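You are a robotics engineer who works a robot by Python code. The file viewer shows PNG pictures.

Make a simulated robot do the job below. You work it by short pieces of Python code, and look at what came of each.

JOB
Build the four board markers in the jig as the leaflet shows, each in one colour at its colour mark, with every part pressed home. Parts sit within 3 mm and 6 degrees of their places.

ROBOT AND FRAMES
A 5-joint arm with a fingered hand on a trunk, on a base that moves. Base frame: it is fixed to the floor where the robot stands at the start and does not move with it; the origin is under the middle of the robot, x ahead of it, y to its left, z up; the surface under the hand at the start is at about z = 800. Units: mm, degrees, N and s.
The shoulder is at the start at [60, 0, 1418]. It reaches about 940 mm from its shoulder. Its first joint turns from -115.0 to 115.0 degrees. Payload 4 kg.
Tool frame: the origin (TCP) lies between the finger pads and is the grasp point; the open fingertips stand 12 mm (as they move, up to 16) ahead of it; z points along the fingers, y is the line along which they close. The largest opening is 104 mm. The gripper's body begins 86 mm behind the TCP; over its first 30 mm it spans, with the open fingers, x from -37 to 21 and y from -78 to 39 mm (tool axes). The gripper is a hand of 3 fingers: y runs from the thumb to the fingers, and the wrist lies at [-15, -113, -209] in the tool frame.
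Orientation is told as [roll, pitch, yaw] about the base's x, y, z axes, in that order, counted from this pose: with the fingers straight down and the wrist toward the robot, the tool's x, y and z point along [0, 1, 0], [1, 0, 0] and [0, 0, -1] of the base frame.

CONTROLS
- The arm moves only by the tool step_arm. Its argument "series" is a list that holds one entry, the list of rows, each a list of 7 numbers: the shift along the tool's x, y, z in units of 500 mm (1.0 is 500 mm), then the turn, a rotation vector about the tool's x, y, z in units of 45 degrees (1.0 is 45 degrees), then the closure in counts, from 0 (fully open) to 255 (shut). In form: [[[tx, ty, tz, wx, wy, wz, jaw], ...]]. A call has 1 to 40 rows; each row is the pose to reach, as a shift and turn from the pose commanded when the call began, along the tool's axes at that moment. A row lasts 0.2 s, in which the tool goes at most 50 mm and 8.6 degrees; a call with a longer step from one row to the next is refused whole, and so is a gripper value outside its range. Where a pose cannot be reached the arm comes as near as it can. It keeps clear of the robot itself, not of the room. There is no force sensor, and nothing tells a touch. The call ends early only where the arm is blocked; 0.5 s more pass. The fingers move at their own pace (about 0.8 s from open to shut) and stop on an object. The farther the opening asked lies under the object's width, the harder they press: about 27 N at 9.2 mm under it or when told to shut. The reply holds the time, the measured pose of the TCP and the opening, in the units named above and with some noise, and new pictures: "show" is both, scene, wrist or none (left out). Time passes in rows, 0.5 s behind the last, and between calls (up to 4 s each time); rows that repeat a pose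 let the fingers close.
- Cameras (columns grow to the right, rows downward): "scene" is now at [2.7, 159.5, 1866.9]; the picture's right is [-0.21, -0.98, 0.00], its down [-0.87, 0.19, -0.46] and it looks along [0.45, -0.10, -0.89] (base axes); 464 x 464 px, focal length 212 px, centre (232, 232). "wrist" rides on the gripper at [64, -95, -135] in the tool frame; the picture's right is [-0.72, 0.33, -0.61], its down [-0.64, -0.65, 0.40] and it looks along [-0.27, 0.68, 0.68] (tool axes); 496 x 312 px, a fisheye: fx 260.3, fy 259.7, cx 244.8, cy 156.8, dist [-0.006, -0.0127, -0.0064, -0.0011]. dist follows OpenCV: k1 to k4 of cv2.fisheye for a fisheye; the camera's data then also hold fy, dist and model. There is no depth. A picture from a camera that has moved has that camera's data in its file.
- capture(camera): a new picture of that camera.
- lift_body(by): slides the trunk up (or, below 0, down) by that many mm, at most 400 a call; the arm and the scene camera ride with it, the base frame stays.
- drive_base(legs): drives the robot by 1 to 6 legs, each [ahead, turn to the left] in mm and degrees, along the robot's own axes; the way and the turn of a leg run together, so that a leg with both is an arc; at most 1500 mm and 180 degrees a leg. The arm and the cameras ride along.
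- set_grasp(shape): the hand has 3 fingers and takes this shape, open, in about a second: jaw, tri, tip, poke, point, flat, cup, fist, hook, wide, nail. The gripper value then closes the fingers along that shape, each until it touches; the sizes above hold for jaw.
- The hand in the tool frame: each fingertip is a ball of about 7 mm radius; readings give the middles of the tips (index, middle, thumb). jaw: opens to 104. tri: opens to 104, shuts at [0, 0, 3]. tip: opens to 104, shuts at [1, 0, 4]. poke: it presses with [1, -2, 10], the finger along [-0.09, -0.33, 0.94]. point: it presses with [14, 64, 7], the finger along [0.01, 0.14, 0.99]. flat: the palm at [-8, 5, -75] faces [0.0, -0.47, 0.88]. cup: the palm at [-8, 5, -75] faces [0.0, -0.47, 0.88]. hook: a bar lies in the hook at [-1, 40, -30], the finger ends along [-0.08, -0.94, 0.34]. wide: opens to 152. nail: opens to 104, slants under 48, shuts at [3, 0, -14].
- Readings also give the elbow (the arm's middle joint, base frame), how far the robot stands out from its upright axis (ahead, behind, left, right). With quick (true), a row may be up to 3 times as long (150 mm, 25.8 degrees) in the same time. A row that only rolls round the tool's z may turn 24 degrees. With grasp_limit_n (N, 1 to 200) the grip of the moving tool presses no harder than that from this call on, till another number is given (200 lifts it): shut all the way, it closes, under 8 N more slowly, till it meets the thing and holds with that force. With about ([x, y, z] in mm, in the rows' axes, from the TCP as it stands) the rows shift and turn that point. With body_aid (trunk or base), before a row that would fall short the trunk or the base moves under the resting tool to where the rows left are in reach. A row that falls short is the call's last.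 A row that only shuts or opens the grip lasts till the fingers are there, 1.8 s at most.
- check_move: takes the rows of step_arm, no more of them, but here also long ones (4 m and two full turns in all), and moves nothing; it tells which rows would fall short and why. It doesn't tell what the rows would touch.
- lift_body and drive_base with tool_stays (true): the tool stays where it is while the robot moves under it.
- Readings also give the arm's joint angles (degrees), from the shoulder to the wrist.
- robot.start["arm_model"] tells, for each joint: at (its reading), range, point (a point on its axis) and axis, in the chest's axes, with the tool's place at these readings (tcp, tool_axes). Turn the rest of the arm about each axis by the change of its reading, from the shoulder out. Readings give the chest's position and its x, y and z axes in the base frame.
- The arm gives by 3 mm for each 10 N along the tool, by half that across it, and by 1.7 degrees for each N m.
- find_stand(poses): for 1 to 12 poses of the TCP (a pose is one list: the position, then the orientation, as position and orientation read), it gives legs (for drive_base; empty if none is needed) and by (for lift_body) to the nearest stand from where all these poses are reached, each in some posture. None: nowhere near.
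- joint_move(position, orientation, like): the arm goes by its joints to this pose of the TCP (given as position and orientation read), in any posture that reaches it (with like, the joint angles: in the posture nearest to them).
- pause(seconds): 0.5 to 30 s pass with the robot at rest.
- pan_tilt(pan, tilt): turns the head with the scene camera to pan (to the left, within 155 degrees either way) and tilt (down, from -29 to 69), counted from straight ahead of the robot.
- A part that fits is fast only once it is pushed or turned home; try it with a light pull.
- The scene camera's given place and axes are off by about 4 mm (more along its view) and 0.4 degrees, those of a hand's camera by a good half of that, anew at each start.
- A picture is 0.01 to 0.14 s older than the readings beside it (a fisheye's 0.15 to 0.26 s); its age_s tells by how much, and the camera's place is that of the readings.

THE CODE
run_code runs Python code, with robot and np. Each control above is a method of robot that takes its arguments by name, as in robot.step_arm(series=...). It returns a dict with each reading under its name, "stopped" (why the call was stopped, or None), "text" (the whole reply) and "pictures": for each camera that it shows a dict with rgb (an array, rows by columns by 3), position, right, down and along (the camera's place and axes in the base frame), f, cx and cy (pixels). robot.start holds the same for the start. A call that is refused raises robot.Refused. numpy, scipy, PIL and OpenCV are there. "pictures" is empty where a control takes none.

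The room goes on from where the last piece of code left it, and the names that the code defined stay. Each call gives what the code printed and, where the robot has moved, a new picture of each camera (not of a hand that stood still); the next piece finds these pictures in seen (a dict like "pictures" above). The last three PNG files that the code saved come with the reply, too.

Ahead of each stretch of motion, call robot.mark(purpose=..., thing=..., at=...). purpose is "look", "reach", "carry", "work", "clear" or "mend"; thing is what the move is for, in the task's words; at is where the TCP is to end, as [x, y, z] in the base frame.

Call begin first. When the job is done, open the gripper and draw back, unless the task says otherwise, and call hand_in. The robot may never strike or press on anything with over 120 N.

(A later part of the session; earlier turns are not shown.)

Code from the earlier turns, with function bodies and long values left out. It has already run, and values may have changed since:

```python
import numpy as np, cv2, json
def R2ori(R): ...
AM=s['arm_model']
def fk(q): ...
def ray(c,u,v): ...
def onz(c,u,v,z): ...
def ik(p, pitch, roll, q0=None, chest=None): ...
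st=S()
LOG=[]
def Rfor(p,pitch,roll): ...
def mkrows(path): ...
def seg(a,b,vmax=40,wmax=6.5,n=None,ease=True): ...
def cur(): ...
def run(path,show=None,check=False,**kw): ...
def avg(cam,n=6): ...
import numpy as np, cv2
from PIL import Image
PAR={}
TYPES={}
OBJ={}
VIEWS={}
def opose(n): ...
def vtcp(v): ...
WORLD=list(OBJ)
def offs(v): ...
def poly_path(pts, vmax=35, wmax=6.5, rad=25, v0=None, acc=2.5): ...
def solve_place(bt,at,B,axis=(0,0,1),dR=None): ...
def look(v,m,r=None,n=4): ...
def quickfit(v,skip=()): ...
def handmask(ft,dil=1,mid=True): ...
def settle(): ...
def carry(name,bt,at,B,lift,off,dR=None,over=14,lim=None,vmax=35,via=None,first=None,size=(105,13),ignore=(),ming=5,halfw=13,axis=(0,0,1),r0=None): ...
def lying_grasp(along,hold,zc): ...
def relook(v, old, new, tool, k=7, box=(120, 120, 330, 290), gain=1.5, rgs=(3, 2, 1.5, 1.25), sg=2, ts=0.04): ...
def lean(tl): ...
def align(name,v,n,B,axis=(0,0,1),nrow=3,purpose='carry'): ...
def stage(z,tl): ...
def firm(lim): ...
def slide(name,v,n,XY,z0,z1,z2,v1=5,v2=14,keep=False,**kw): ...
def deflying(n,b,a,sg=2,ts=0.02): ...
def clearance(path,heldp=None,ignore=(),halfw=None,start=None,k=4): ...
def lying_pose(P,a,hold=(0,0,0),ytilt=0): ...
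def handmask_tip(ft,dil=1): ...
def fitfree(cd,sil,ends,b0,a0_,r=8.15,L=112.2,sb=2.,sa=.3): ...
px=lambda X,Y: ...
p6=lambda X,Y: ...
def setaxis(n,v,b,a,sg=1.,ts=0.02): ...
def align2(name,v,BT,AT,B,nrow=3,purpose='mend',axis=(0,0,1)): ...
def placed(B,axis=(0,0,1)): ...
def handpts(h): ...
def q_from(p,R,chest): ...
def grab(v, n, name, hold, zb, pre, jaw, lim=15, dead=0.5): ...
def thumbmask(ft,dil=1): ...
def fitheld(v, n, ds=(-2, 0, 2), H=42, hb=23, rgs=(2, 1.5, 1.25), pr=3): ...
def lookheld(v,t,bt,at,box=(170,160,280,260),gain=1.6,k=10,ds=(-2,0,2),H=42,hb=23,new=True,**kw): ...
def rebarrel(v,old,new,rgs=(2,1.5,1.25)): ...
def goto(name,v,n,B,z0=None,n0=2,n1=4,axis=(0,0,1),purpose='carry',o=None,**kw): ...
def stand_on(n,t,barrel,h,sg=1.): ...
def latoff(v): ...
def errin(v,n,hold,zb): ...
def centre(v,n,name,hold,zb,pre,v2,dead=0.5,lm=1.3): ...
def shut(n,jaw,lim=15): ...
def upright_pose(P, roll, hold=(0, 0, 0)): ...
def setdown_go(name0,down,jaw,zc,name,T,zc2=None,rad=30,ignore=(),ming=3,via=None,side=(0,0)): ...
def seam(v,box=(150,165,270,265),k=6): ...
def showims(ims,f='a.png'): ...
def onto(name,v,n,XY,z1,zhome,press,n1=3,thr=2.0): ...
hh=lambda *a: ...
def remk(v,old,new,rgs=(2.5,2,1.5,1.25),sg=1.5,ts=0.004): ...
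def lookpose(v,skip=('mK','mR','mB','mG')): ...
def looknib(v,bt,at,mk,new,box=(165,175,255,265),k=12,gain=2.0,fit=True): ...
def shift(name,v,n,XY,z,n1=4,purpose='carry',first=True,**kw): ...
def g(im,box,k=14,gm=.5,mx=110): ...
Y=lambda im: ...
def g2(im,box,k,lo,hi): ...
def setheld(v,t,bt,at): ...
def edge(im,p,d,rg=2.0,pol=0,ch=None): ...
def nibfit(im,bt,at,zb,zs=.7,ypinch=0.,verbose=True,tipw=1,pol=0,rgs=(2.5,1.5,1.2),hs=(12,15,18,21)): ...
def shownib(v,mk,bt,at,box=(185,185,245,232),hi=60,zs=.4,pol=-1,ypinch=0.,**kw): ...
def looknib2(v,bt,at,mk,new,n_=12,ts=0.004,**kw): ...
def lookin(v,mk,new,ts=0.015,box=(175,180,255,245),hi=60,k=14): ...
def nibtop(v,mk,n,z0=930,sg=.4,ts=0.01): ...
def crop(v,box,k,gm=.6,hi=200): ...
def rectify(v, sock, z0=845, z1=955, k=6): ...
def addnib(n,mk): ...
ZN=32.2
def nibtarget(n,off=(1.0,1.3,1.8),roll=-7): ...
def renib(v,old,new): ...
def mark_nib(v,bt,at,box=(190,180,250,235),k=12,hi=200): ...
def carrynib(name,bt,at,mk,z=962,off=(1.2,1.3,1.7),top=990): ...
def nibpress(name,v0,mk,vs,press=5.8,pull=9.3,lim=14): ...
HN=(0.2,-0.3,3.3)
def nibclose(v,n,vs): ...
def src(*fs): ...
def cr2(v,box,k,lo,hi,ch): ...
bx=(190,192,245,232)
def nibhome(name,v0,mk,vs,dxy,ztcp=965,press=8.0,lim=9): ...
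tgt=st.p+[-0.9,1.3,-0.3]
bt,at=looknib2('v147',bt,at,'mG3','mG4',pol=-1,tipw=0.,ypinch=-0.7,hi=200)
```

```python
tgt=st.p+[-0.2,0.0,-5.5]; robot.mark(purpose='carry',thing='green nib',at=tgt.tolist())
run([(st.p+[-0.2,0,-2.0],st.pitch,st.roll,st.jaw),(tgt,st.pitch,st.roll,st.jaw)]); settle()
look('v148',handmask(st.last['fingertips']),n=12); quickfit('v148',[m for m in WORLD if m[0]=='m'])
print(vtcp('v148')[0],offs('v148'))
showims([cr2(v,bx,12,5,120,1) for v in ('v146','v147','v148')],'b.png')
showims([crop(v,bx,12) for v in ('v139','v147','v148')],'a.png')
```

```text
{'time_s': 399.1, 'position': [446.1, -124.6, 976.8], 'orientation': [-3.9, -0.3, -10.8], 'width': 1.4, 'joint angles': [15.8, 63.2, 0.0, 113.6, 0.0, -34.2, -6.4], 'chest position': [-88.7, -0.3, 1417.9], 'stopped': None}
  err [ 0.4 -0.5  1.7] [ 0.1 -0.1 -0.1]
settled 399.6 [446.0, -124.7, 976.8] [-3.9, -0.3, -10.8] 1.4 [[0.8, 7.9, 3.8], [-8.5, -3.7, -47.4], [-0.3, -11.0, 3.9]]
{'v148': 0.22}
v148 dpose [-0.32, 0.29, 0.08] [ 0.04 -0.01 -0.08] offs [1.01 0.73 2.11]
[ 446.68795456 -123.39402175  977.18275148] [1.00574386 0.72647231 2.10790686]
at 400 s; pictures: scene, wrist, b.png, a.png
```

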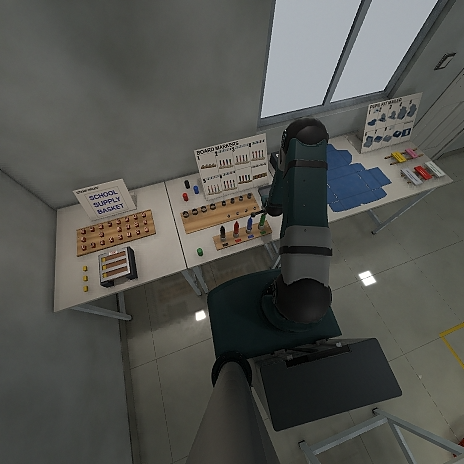

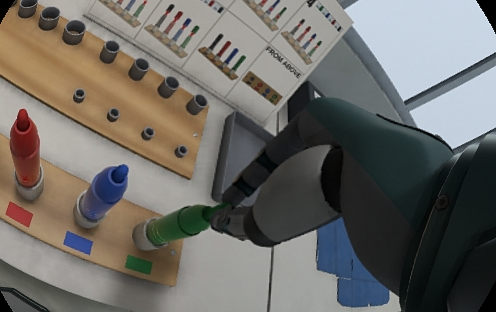

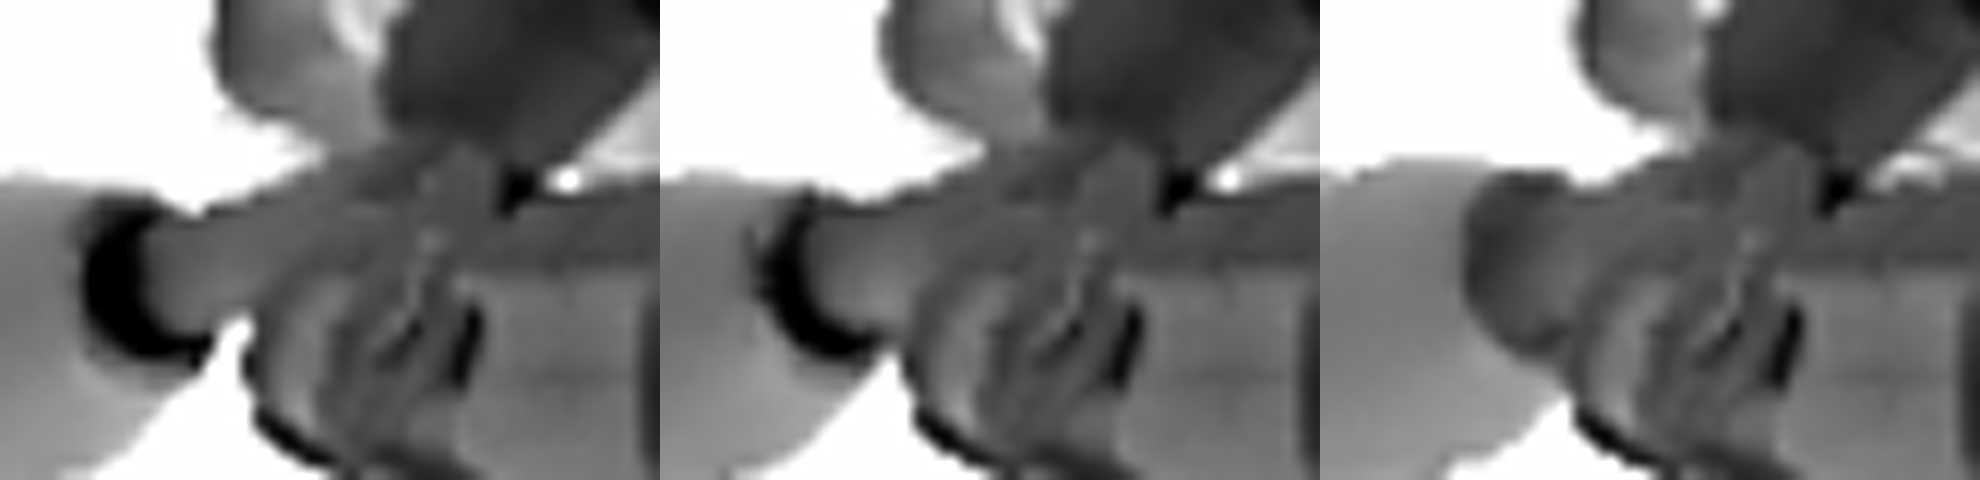

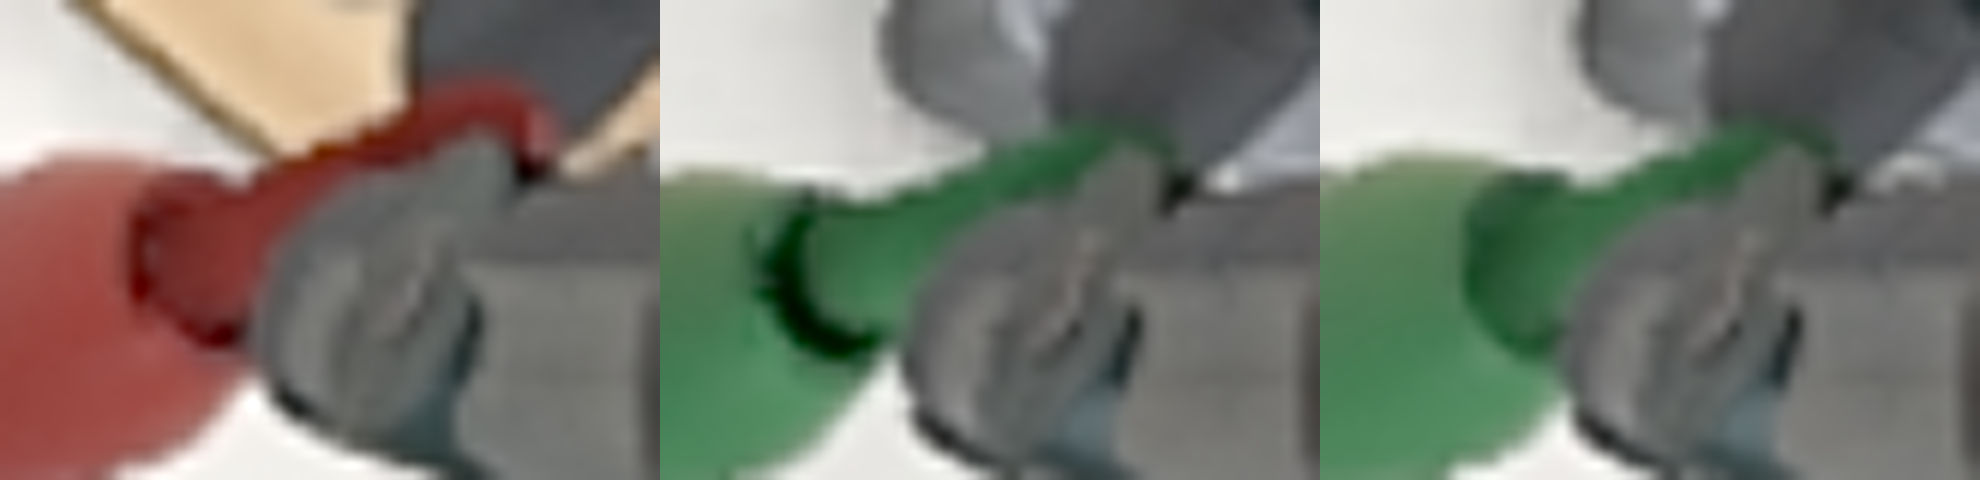

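```python
nibhome('green nib','v148','mG4',('v149',),(-0.4,-0.6),press=7.6)
showims([crop(v,(180,185,245,240),10) for v in ('v148','v149','v140')],'c.png')
```

```text
{'time_s': 400.8, 'position': [446.1, -124.7, 964.4], 'orientation': [-3.9, -0.3, -10.9], 'width': 1.4, 'joint angles': [15.9, 65.3, 0.0, 112.2, 0.0, -35.0, -6.5], 'chest position': [-88.8, -0.2, 1417.9], 'stopped': None}
  err [0.8 0.  1.5] [ 0.1 -0.1 -0.1]
{'time_s': 401.6, 'position': [446.4, -125.3, 957.5], 'orientation': [-3.9, -0.3, -10.8], 'width': 1.7, 'joint angles': [15.9, 66.5, 0.0, 111.3, 0.0, -35.3, -6.5], 'chest position': [-89.0, -0.2, 1417.9], 'stopped': None}
  err [ 1.1 -0.6  2.2] [ 0.1 -0.1  0. ]
[[0.8, 7.9, 3.8], [-8.5, -3.7, -47.4], [0.2, -10.3, 3.4]]
settled 402.1 [446.3, -125.2, 957.6] [-3.9, -0.4, -10.9] 1.7 [[0.8, 7.9, 3.8], [-8.5, -3.7, -47.4], [0.2, -10.3, 3.4]]
{'v149': 0.2}
v149 dpose [-0.3, 0.17, 0.12] [-0.03 -0.02 -0.05] offs [0.89 0.82 2.5 ]
tcp [ 446.2 -123.9  957.8]
at 402 s; pictures: scene, wrist, c.png
```

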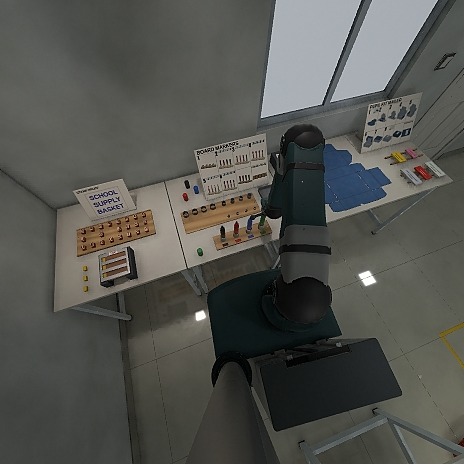

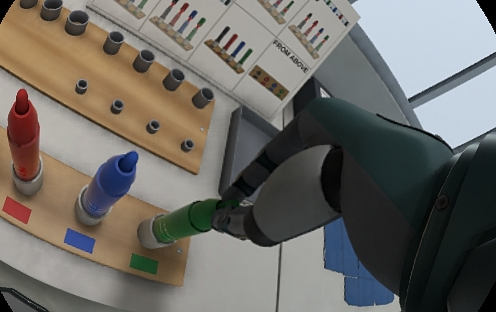

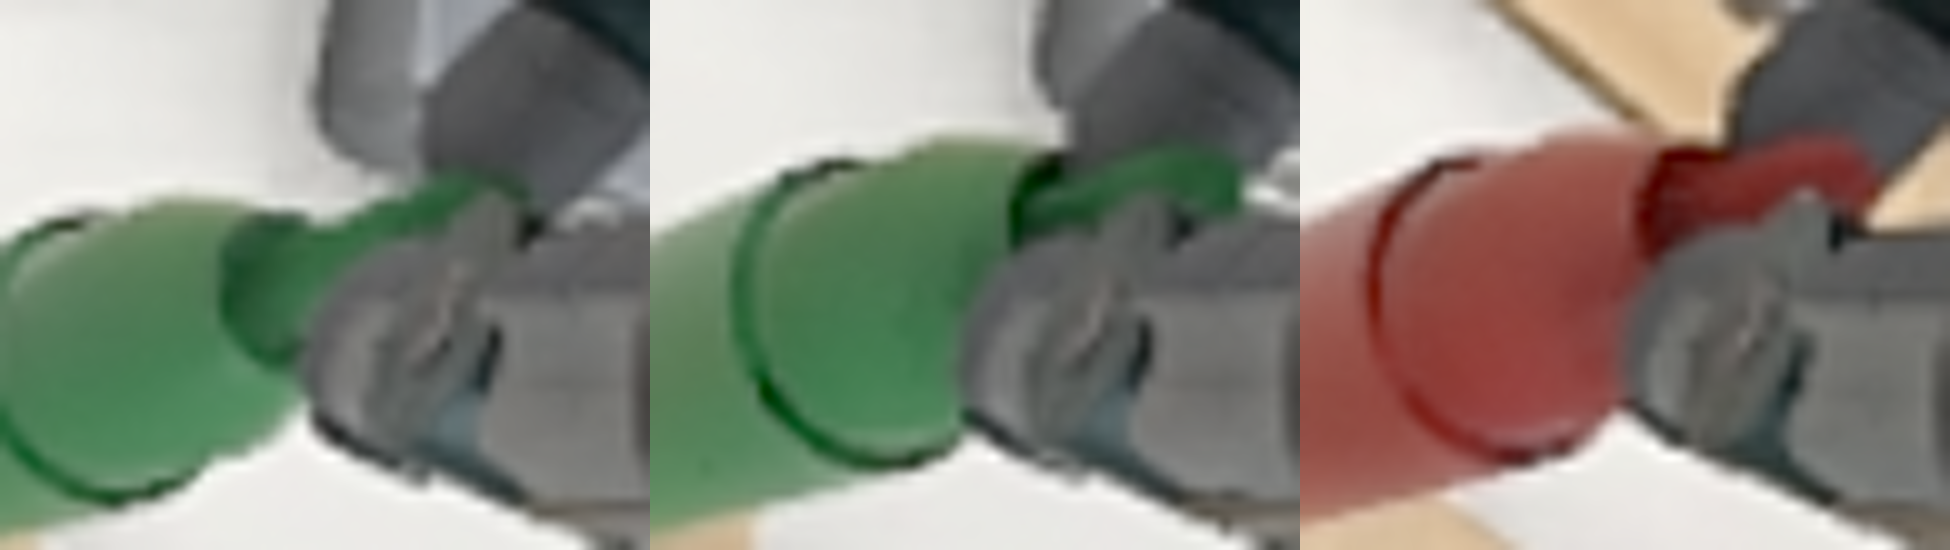

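```python
p_,pi_,ro_=upright_pose(np.array([445.7,-124.1,960.3]),st.roll,HN); print(p_,pi_,st.pitch)
tgt=p_-np.array([0.9,0.8,1.2]); robot.mark(purpose='mend',thing='green nib',at=tgt.tolist())
run([(st.p+[0,0,1],st.pitch,st.roll,225),(st.p+[0,0,2],st.pitch,st.roll,210),(tgt,st.pitch,st.roll,210),(tgt,st.pitch,st.roll,210)]); settle()
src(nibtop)
im=lookin('v150','mG4','mG5',ts=0.004,hi=200)
```

```text
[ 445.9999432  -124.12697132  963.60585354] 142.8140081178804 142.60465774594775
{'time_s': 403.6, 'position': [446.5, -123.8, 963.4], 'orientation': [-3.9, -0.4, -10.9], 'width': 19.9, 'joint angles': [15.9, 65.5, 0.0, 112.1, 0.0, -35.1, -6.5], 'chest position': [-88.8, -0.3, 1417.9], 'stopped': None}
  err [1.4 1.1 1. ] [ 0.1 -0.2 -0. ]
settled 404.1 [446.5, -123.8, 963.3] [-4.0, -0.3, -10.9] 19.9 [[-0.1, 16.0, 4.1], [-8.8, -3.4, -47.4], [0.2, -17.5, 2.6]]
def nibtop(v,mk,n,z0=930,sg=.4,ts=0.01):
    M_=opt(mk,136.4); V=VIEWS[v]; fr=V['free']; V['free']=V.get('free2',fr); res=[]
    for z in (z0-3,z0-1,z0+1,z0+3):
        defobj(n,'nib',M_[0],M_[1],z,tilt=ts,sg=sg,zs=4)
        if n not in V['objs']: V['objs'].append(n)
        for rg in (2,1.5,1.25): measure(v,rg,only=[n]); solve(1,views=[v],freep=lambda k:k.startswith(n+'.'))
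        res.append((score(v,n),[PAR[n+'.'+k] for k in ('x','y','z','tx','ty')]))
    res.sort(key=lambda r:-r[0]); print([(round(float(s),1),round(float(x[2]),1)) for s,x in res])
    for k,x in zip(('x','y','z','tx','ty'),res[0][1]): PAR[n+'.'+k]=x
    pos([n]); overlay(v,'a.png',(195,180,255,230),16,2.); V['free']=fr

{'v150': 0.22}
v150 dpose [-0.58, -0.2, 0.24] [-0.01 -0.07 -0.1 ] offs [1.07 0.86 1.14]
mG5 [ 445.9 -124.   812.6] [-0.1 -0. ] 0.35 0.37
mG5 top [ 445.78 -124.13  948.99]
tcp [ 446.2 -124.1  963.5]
at 404 s; pictures: scene, wrist, a.png
```

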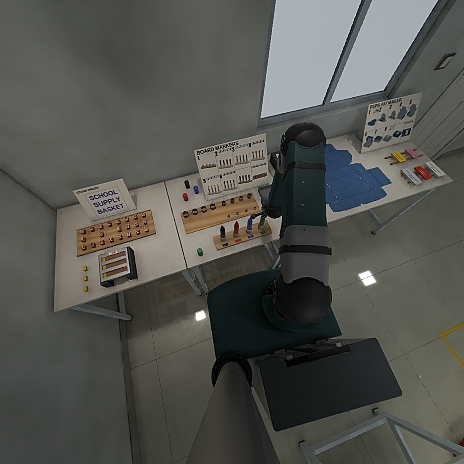

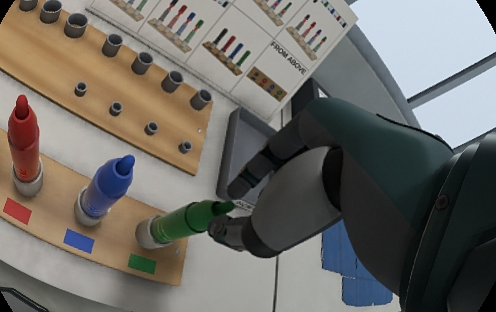

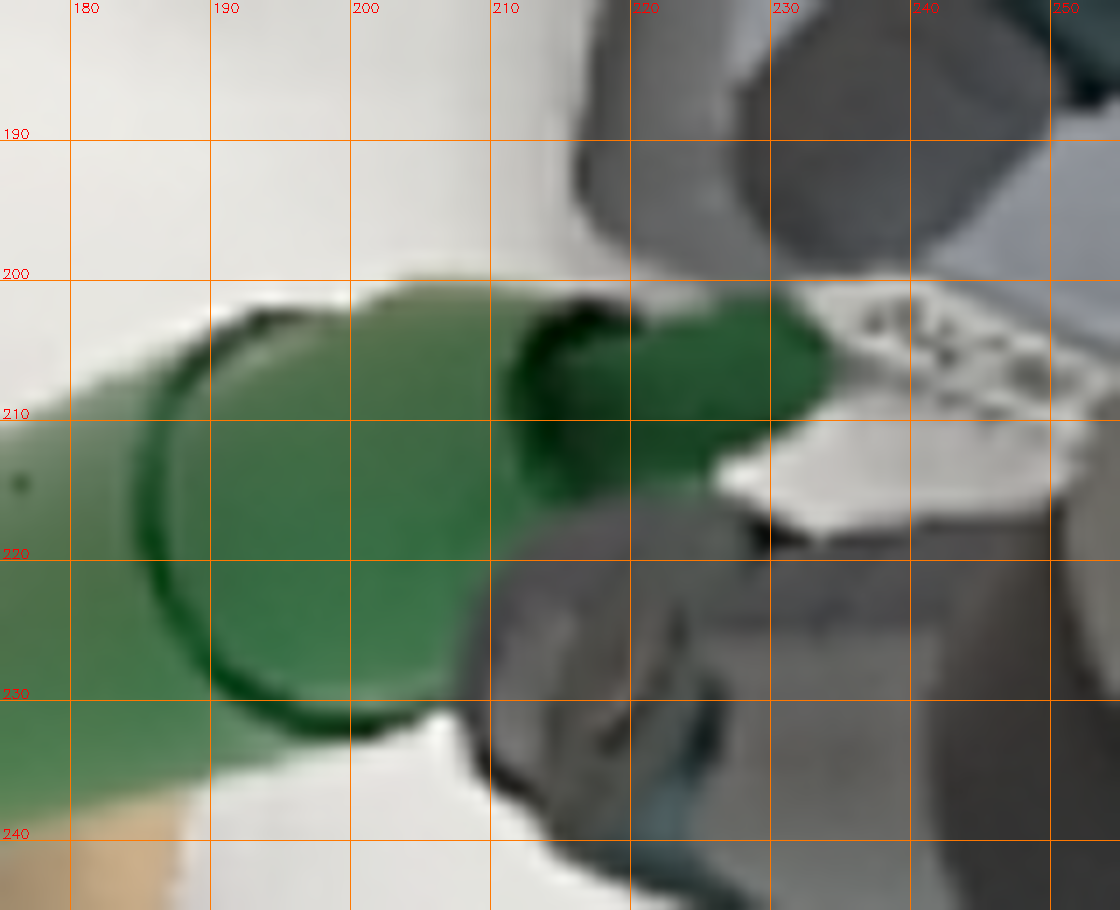

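```python
nibtop('v150','mG5','jnG1'); print(errin('v150','jnG1',HN,ZN))
for v,n in (('v124','jnB2'),('v124','jnB1'),('v111','jnK3')):
    try: print(v,n,errin(v,n,HN,ZN)[0],opose(n)[0])
    except Exception as e: print(e)
```

```text
[(15.3, 930.7), (14.9, 930.9), (13.4, 932.8), (3.8, 927.0)]
jnG1 [ 445.8 -124.1  930.7] [-0. -0.] 0.32 0.33
(array([-0.1192259 , -0.07628557,  0.53714419]), array([ 2.06492625, -0.54906158, 32.73714419]), array([-0.06724927,  0.00585593, -0.99771902]))
v124 jnB2 [0.46200454 0.36549764 0.98464248] [436.40741859 -50.81422457 930.2       ]
'jnB1'
v111 jnK3 [-0.99177827 -0.1058189   1.37728809] [418.26614805  98.23058113 930.2       ]
at 404 s; pictures: a.png
```

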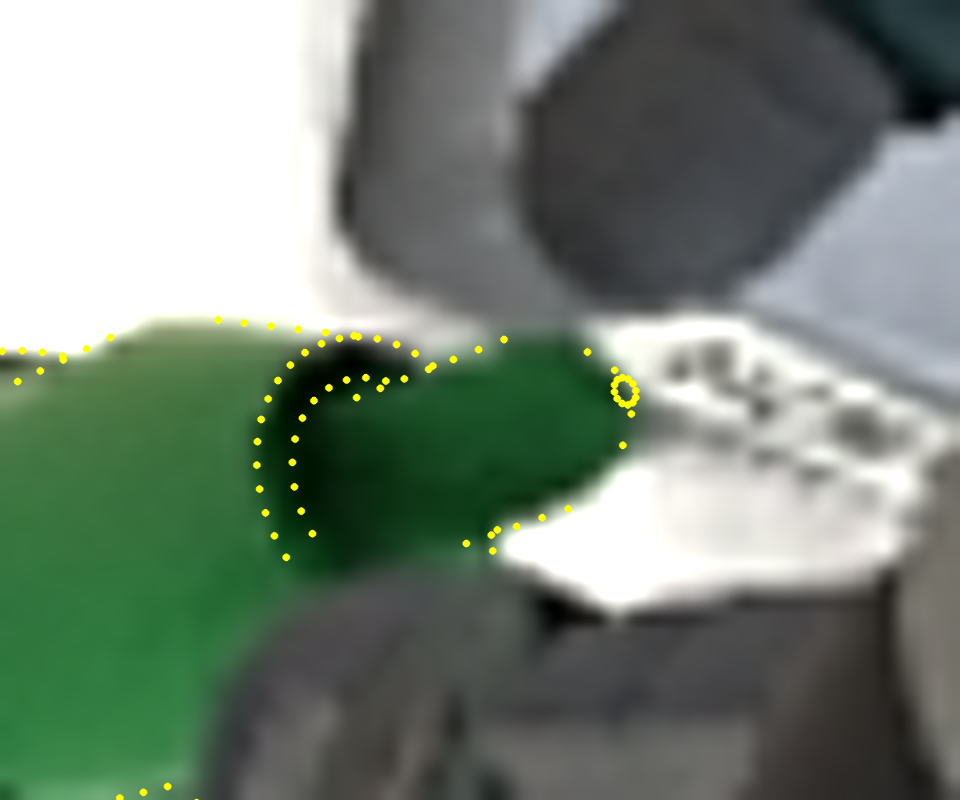

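```python
nibpress('green nib','v150','mG5',('v151','v152'),press=6.2,pull=9.3)
```

```text
{'time_s': 405.8, 'position': [446.5, -123.8, 963.2], 'orientation': [-4.0, -0.3, -10.9], 'width': 5.2, 'joint angles': [15.9, 65.5, 0.0, 112.1, 0.0, -35.0, -6.5], 'chest position': [-88.7, -0.3, 1417.9], 'stopped': None}
  err [1.4 1.1 0.8] [-0.  -0.1 -0. ]
{'time_s': 406.9, 'position': [445.8, -124.3, 959.3], 'orientation': [-3.9, -0.5, -10.8], 'width': 5.1, 'joint angles': [15.9, 66.1, 0.0, 111.6, 0.0, -35.3, -6.4], 'chest position': [-90.5, -1.0, 1418.2], 'stopped': None}
  err [0.7 0.6 3.1] [ 0.  -0.3  0.1]
[[1.4, 6.8, 4.9], [-8.5, -2.5, -57.1], [-0.1, -10.6, 1.7]]
settled 407.4 [446.1, -124.3, 959.0] [-3.9, -0.4, -10.8] 6.6 [[1.4, 6.8, 4.9], [-8.8, -2.5, -57.7], [-0.1, -10.6, 1.7]]
{'v151': 0.21}
v151 dpose [0.16, -0.11, 0.28] [-0.03 -0.1  -0.09] offs [1.44 0.88 3.56]
tcp [ 446.5 -124.   959.8]
{'time_s': 408.7, 'position': [446.4, -124.4, 964.7], 'orientation': [-3.9, -0.3, -10.8], 'width': 6.5, 'joint angles': [15.9, 65.2, 0.0, 112.3, 0.0, -35.0, -6.4], 'chest position': [-89.3, -0.2, 1418.5], 'stopped': None}
  err [ 1.3  0.5 -0.8] [ 0.1 -0.1  0.1]
[[1.4, 6.8, 4.9], [-8.8, -2.5, -57.7], [1.2, -10.7, 2.2]]
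settled 409.2 [446.5, -124.4, 964.7] [-3.9, -0.3, -10.8] 5.3 [[1.4, 6.8, 4.9], [-8.8, -2.5, -57.7], [1.2, -10.7, 2.2]]
{'v152': 0.21}
v152 dpose [-0.23, 0.11, -0.09] [ 0.   -0.02 -0.1 ] offs [ 1.14  1.18 -0.48]
tcp [ 446.2 -123.7  965. ]
at 409 s; pictures: scene, wrist, b.png, a.png
```

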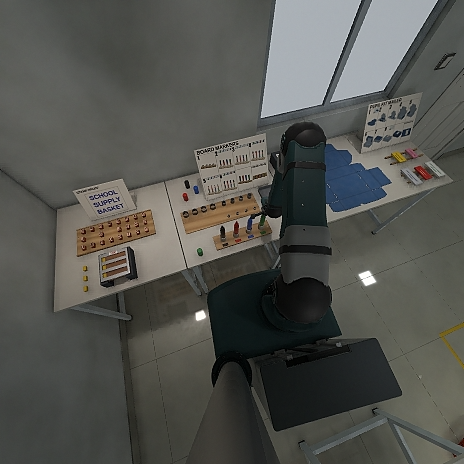

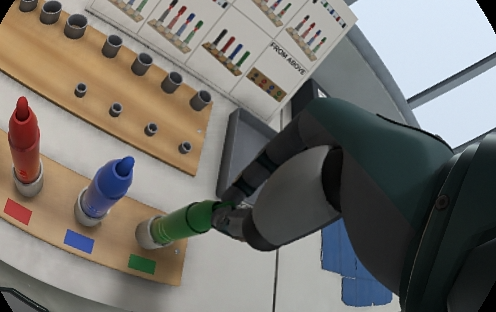

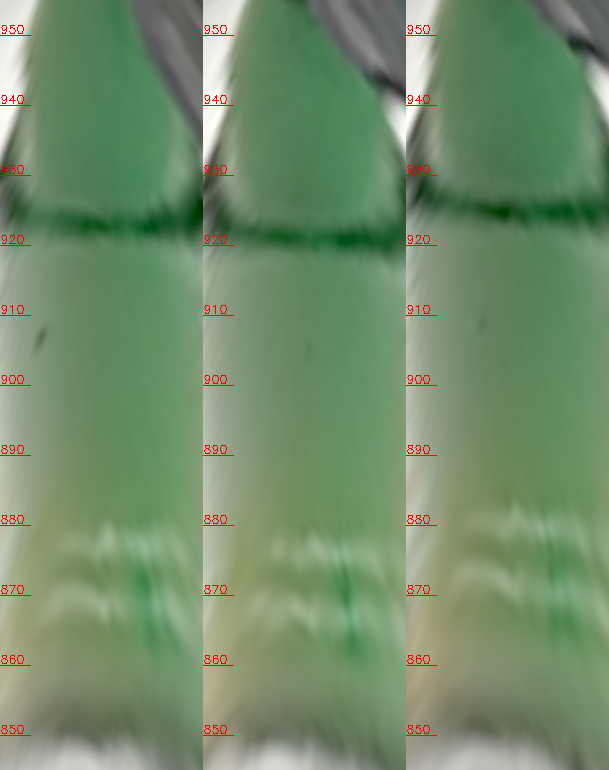

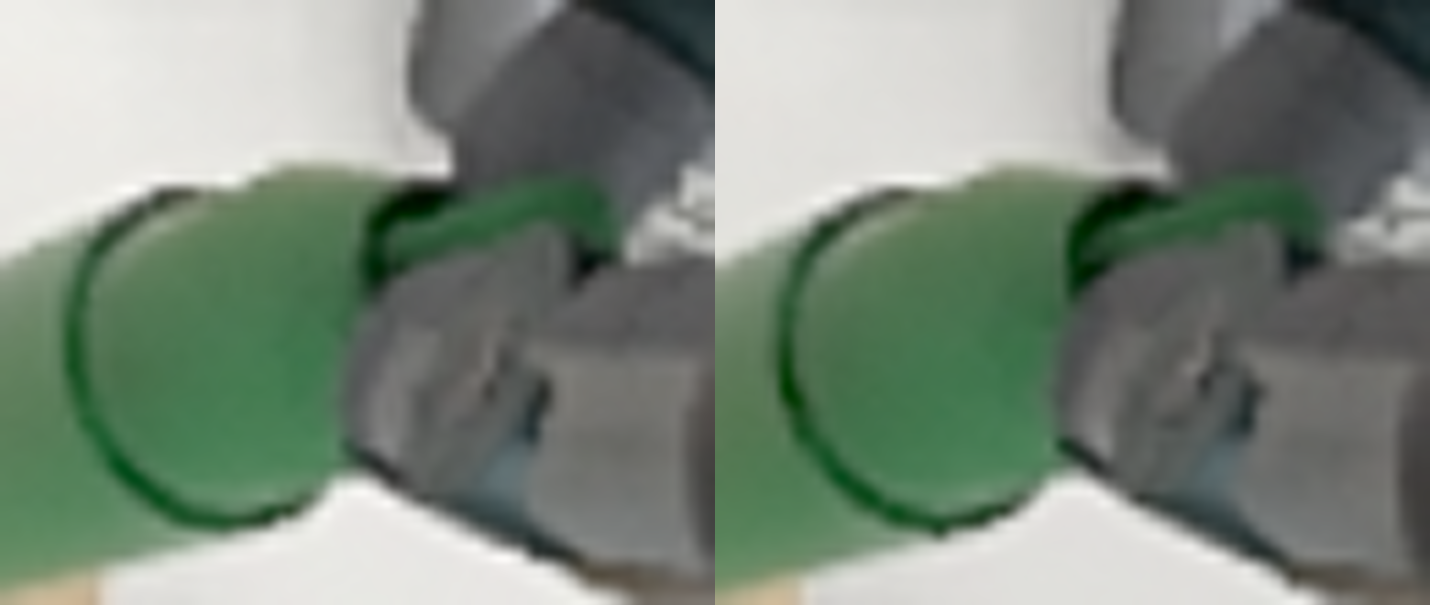

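```python
print(st.last['stands out'], st.last['robot x, y, heading'], st.last['elbow'], st.last['head pan, tilt'])
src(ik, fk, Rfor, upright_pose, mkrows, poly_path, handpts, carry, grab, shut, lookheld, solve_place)
print(json.dumps(AM)[:2500])
```

```text
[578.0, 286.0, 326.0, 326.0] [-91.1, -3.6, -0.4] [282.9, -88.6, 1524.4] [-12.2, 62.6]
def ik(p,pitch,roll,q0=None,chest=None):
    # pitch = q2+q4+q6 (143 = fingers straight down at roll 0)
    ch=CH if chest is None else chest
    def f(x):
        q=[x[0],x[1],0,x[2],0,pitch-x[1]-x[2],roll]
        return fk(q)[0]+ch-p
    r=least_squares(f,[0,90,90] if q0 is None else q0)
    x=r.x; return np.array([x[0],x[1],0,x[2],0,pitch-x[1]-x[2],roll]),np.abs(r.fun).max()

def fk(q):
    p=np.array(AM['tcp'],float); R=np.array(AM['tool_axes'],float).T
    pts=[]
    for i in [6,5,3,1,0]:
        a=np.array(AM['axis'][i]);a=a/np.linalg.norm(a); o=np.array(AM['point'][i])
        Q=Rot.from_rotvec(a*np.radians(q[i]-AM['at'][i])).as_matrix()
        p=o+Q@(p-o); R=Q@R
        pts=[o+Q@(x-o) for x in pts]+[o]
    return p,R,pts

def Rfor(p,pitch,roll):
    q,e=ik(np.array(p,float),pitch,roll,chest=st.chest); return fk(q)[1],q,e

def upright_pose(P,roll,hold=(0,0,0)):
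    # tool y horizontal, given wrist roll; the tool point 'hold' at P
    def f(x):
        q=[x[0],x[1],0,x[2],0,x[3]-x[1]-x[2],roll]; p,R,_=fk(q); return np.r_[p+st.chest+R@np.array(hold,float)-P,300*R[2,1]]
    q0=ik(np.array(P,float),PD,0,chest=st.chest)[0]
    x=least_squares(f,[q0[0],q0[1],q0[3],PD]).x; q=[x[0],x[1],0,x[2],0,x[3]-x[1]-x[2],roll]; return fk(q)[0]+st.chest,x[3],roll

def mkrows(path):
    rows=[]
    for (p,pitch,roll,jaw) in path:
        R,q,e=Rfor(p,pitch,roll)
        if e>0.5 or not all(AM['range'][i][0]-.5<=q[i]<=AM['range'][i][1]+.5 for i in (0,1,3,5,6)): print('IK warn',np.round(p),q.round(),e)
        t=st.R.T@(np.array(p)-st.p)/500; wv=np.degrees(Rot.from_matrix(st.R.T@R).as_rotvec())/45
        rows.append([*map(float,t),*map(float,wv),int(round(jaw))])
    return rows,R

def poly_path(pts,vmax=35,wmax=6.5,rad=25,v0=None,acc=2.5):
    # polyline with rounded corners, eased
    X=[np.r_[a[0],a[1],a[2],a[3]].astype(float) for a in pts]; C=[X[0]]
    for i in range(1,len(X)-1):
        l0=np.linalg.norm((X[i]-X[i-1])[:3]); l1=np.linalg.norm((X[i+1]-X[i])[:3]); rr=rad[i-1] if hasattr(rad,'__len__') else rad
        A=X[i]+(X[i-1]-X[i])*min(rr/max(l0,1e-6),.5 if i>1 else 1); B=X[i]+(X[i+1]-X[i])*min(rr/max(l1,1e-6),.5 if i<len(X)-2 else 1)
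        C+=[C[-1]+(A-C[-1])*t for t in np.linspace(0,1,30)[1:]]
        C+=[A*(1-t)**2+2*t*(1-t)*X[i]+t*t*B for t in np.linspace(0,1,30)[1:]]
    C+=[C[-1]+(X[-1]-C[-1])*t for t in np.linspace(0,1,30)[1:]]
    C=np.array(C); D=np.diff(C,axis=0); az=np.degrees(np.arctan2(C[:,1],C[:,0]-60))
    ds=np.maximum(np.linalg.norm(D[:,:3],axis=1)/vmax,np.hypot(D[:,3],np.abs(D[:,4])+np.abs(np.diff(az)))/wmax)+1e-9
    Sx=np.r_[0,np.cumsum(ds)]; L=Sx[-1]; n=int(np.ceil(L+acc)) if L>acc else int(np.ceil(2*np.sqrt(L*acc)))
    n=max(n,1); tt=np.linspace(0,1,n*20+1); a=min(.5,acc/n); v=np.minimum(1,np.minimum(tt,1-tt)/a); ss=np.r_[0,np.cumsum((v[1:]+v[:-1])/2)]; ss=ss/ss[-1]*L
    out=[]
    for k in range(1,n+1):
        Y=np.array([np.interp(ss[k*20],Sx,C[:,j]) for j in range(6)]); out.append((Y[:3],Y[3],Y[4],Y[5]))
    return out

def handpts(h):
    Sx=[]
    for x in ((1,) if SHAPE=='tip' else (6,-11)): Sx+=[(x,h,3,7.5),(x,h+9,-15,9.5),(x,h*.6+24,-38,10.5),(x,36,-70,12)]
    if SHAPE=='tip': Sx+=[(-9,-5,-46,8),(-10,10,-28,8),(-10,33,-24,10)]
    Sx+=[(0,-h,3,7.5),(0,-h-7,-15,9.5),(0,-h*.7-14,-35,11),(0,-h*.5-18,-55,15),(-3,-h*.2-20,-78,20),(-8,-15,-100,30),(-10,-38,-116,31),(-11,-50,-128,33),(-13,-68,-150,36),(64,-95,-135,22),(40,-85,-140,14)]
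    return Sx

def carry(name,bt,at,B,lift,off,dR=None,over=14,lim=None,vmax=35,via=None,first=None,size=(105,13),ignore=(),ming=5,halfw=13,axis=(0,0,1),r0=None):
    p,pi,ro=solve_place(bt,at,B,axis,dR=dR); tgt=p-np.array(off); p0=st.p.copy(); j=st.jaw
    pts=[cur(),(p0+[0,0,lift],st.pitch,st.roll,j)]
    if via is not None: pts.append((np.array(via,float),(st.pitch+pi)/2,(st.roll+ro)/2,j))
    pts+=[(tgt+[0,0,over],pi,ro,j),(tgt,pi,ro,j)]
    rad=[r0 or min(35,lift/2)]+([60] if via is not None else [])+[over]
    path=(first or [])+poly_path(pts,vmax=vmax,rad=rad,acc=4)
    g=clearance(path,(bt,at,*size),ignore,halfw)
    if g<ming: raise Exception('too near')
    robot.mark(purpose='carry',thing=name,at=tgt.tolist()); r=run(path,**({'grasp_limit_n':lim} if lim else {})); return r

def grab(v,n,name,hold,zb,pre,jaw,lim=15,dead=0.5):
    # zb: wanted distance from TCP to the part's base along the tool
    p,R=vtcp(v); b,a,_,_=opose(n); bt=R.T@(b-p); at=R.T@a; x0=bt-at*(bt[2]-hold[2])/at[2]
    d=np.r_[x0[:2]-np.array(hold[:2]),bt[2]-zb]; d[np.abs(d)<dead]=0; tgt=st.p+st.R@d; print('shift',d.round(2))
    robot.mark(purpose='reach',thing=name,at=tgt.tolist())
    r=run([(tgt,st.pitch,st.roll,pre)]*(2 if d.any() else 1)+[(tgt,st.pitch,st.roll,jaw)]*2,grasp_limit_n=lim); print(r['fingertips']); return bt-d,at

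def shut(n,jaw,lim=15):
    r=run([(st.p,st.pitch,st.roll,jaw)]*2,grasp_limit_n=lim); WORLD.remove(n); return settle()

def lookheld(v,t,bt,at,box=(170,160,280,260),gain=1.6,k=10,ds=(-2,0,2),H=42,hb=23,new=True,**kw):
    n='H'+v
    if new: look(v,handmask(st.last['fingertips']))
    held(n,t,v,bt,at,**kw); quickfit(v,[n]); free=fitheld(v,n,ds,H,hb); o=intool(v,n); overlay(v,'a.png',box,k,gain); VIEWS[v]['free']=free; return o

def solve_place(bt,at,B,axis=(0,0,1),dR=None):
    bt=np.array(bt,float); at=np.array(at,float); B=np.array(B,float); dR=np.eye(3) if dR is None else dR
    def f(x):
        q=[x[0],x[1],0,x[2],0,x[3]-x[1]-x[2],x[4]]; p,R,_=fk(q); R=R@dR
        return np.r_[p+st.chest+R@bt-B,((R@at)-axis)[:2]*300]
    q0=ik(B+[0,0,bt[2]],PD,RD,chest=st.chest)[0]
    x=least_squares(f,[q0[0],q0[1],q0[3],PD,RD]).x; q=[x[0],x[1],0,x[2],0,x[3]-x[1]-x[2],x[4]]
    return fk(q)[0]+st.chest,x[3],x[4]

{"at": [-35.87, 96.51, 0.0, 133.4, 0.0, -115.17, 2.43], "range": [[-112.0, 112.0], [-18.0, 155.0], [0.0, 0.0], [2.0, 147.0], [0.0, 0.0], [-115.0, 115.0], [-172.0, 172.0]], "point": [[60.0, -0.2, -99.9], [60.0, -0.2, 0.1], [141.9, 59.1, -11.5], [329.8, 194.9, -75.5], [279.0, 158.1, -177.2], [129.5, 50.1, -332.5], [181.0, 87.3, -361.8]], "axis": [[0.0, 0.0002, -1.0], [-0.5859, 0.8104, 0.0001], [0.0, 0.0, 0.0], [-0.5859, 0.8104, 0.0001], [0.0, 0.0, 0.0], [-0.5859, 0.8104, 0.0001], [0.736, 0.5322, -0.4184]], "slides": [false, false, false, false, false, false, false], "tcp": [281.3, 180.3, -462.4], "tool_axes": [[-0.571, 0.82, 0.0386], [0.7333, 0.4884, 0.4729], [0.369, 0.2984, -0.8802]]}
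at 409 s; pictures: none, as the robot has not moved
```

```python
Sx=avg('scene',6); print(type(Sx), Sx.keys() if hasattr(Sx,'keys') else '')
im=Sx['rgb']; Image.fromarray(cv2.resize((255*np.clip(im[130:400,120:400]/220,0,1)**.6).astype(np.uint8),None,fx=5,fy=5,interpolation=cv2.INTER_CUBIC)).save('a.png')
print(Sx['position'],Sx['along'])
ch=[(i,r_['time_s'],r_['chest position']) for i,(c_,r_) in enumerate(LOG)]
for i in range(1,len(ch)):
    if abs(ch[i][2][0]-ch[i-1][2][0])>10 or abs(ch[i][2][2]-ch[i-1][2][2])>10: print(ch[i-1],ch[i],LOG[i-1][0],LOG[i][0],LOG[i-1][1]['joint angles'],LOG[i][1]['joint angles'],LOG[i-1][1]['stopped'])
```

```text
<class 'dict'> dict_keys(['position', 'right', 'down', 'along', 'f', 'cx', 'cy', 'age_s', 'rgb', 'tcp', 'ori', 'cmd', 'Rcmd'])
[ -86.   159.4 1866.9] [ 0.4489 -0.0979 -0.8882]
(65, 173.0, [-0.0, 1.1, 1418.3]) (66, 179.0, [-89.0, 0.3, 1418.7]) (array([ 426.96080832,   27.40048421, 1025.35581597]), np.float64(141.38592286530346), np.float64(-0.7203449108296008), np.float64(255.0)) (array([523.86836639,  -6.55426671, 829.23080384]), np.float64(142.51376142000194), np.float64(-10.732407493065567), np.float64(195.0)) [-2.1, 54.3, 0.0, 139.6, 0.0, -52.7, -0.4] [1.4, 89.8, 0.0, 79.9, 0.0, -27.2, -10.4] None
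at 409 s; pictures: a.png
```

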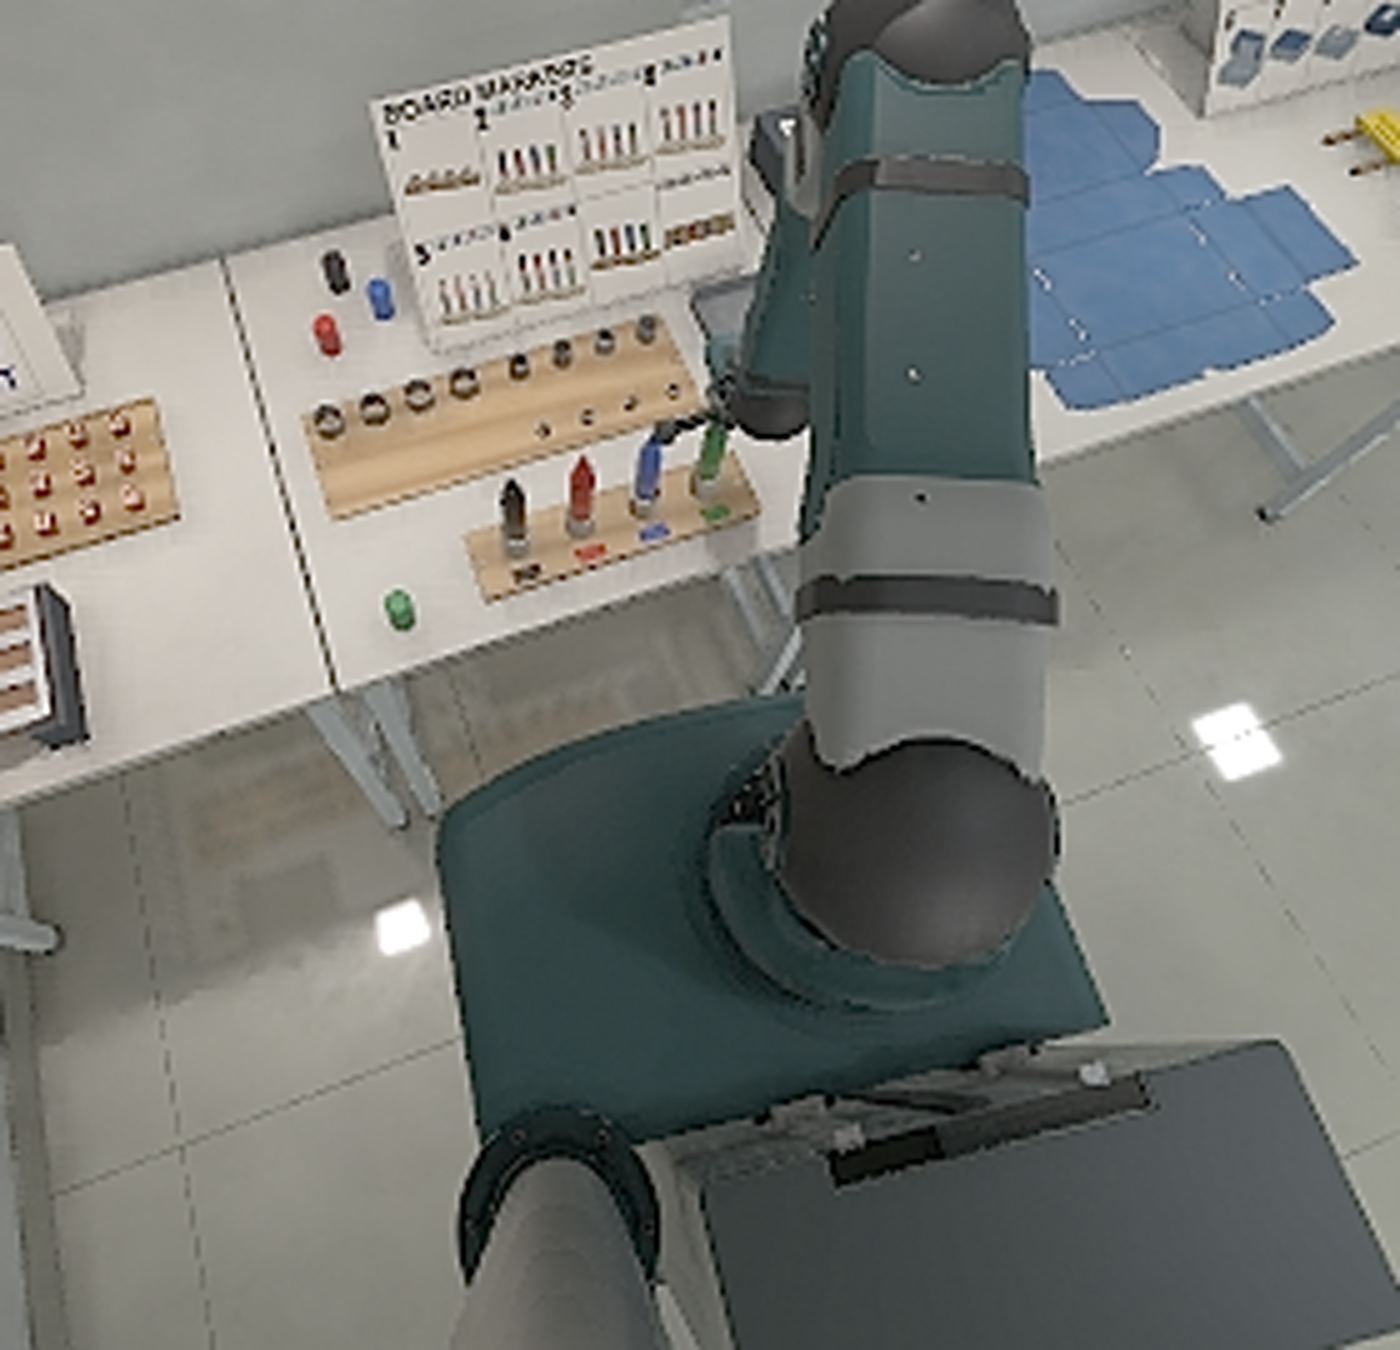

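```python
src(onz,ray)
for nm,(u,w_) in dict(L1=(437,815),L2=(400,825),R1=(755,695),R2=(790,690),farR=(1268,515)).items():
    print(nm,onz(Sx,120+u/5,130+w_/5,0).round())
for nm,(u,w_) in dict(L1top=(385,685),L2top=(320,705),R1top=(730,570),R2top=(765,560)).items():
    print(nm,[onz(Sx,120+u/5,130+w_/5,z).round() for z in (760,700,600)])
for nm,(u,w_) in dict(pl_fl=(445,815),pl_f=(700,705),pl_bl=(480,1130),pl_br=(1105,1020)).items():
    print(nm,[onz(Sx,120+u/5,130+w_/5,z).round() for z in (1200,1250,1300,1350)])
print(robot.start['stands out'], robot.start['position'], robot.start['elbow'])
print([ (r_['stands out'],r_['position'][0],r_['elbow'][0]) for c_,r_ in LOG[:3]], min(r_['stands out'][0] for c_,r_ in LOG))
for n in ('pG','pR','pB','pK'): print(n,opose(n)[0].round(1))
print(TYPES[OBJ['pG']['t']], {k:PAR[k] for k in PAR if k.startswith('cap') or k.startswith('p.')})
```

```text
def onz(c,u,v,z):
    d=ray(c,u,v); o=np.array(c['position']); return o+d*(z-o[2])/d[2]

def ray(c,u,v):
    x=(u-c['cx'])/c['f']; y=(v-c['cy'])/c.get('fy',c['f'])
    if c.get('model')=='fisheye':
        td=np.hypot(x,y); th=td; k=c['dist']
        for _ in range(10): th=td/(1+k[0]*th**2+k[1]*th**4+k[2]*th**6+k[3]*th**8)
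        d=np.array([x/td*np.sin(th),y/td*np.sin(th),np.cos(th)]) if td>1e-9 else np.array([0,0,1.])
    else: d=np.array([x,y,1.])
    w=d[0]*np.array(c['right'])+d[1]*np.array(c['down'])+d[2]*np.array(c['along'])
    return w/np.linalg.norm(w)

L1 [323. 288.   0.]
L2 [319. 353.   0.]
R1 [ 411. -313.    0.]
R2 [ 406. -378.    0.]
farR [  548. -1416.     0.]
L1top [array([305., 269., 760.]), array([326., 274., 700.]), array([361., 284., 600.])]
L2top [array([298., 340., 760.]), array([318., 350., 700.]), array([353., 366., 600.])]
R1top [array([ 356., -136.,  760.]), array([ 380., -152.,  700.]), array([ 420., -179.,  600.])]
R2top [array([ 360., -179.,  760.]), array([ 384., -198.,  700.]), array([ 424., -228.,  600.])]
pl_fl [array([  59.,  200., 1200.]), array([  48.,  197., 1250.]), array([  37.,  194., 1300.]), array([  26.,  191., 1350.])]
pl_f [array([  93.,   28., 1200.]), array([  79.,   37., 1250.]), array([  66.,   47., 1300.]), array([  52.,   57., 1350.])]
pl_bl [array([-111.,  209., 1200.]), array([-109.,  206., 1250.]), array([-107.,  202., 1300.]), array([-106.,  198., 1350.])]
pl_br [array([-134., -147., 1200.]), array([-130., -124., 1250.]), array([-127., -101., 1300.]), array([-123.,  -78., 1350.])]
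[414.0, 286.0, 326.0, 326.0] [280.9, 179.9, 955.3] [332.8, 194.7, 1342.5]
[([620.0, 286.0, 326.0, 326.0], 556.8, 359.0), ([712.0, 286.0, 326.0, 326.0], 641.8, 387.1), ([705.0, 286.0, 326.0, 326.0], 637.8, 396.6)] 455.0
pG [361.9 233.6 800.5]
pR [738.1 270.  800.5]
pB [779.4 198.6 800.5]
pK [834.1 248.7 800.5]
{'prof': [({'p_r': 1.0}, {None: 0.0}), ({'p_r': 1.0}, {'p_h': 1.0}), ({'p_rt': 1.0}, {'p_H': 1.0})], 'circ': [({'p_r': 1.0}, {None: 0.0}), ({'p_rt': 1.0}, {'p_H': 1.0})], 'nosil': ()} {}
at 409 s; pictures: none, as the robot has not moved
```

```python
def ori_of(q): return R2ori(fk(q)[1])
ch_save=st.chest.copy()
def pose_for(P,roll,chest):
    st.chest=np.array(chest,float)
    try:
        p,pi,ro=upright_pose(np.array(P,float),roll,(0,0,3)); R,q,e=Rfor(p,pi,ro)
    finally: st.chest=ch_save.copy()
    return p,pi,R,q,e
for n in ('pR','pB','pK'):
    P=opose(n)[0]+[0,0,38]
    for roll in (-7,-25,-35,-45,-60):
        out=[]
        for dzc in (0,-60,-100,-140,-180,-220,-260,-300):
            p,pi,R,q,e=pose_for(P,roll,(0,0,1418+dzc)); out.append('%5.0f'%q[3] if e<.1 and np.linalg.norm(p+R@[0,0,3]-P)<.5 and abs(R[2,1])<.01 else '    -')
        print(n,roll,round(pi,1),'lean',round(np.degrees(np.arcsin(R[2,0])),1),*out)
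p,pi,R,q,e=pose_for(opose('pK')[0]+[0,0,38],-7,(100,0,1250))
r=robot.find_stand(poses=[[*map(float,p),*map(float,R2ori(R))]]); print(r['text'])
```

```text
pR -7 142.8 lean -4.2     -    31    44    52    57    62    65    67
pR -25 140.3 lean -15.7     -    36    47    55    60    64    67    70
pR -35 137.4 lean -22.8     -    40    51    58    63    68    71    73
pR -45 133.2 lean -31.0     -    46    55    62    68    72    75    77
pR -60 123.6 lean -46.2    27    52    61    68    74    78    82    85
pB -7 142.8 lean -4.2     -     -    32    43    50    55    58    61
pB -25 140.3 lean -15.7     -    12    37    47    53    58    61    64
pB -35 137.4 lean -22.8     -    28    42    51    57    62    65    67
pB -45 133.2 lean -31.0     -    36    48    56    62    66    70    72
pB -60 123.6 lean -46.2     -    44    55    63    69    74    78    80
pK -7 142.3 lean -4.3     -     -     -     -     -     -     -     -
pK -25 140.3 lean -15.7     -     -     -     -     -     -     -    22
pK -35 137.4 lean -22.8     -     -     -     -     -     -    29    34
pK -45 133.2 lean -31.0     -     -     -     -    18    33    40    44
pK -60 123.6 lean -46.2     -     -     -    27    41    48    54    58
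legs: [[225.0, 0.0]]
by: -300.0
at 409 s; pictures: scene, wrist
```

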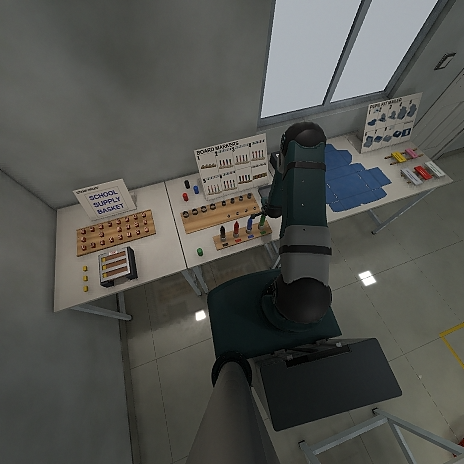

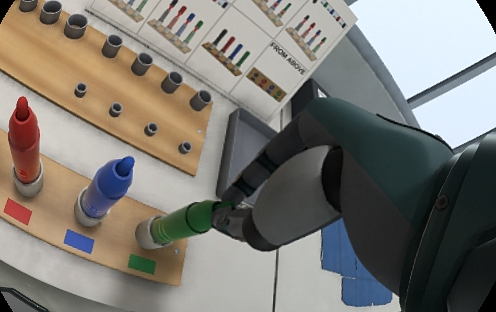

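```python
def big(im,k=3,gm=.5): return cv2.resize((255*np.clip(im/255.,0,1)**gm).astype(np.float32),None,fx=k,fy=k,interpolation=cv2.INTER_CUBIC)
showims([big(robot.start['pictures']['wrist']['rgb'].astype(float))],'a.png')
showims([big(VIEWS['v113']['rgb'])],'b.png')
showims([big(robot.start['pictures']['scene']['rgb'].astype(float),3,.6)],'c.png')
```

```text
at 409 s; pictures: a.png, b.png, c.png
```

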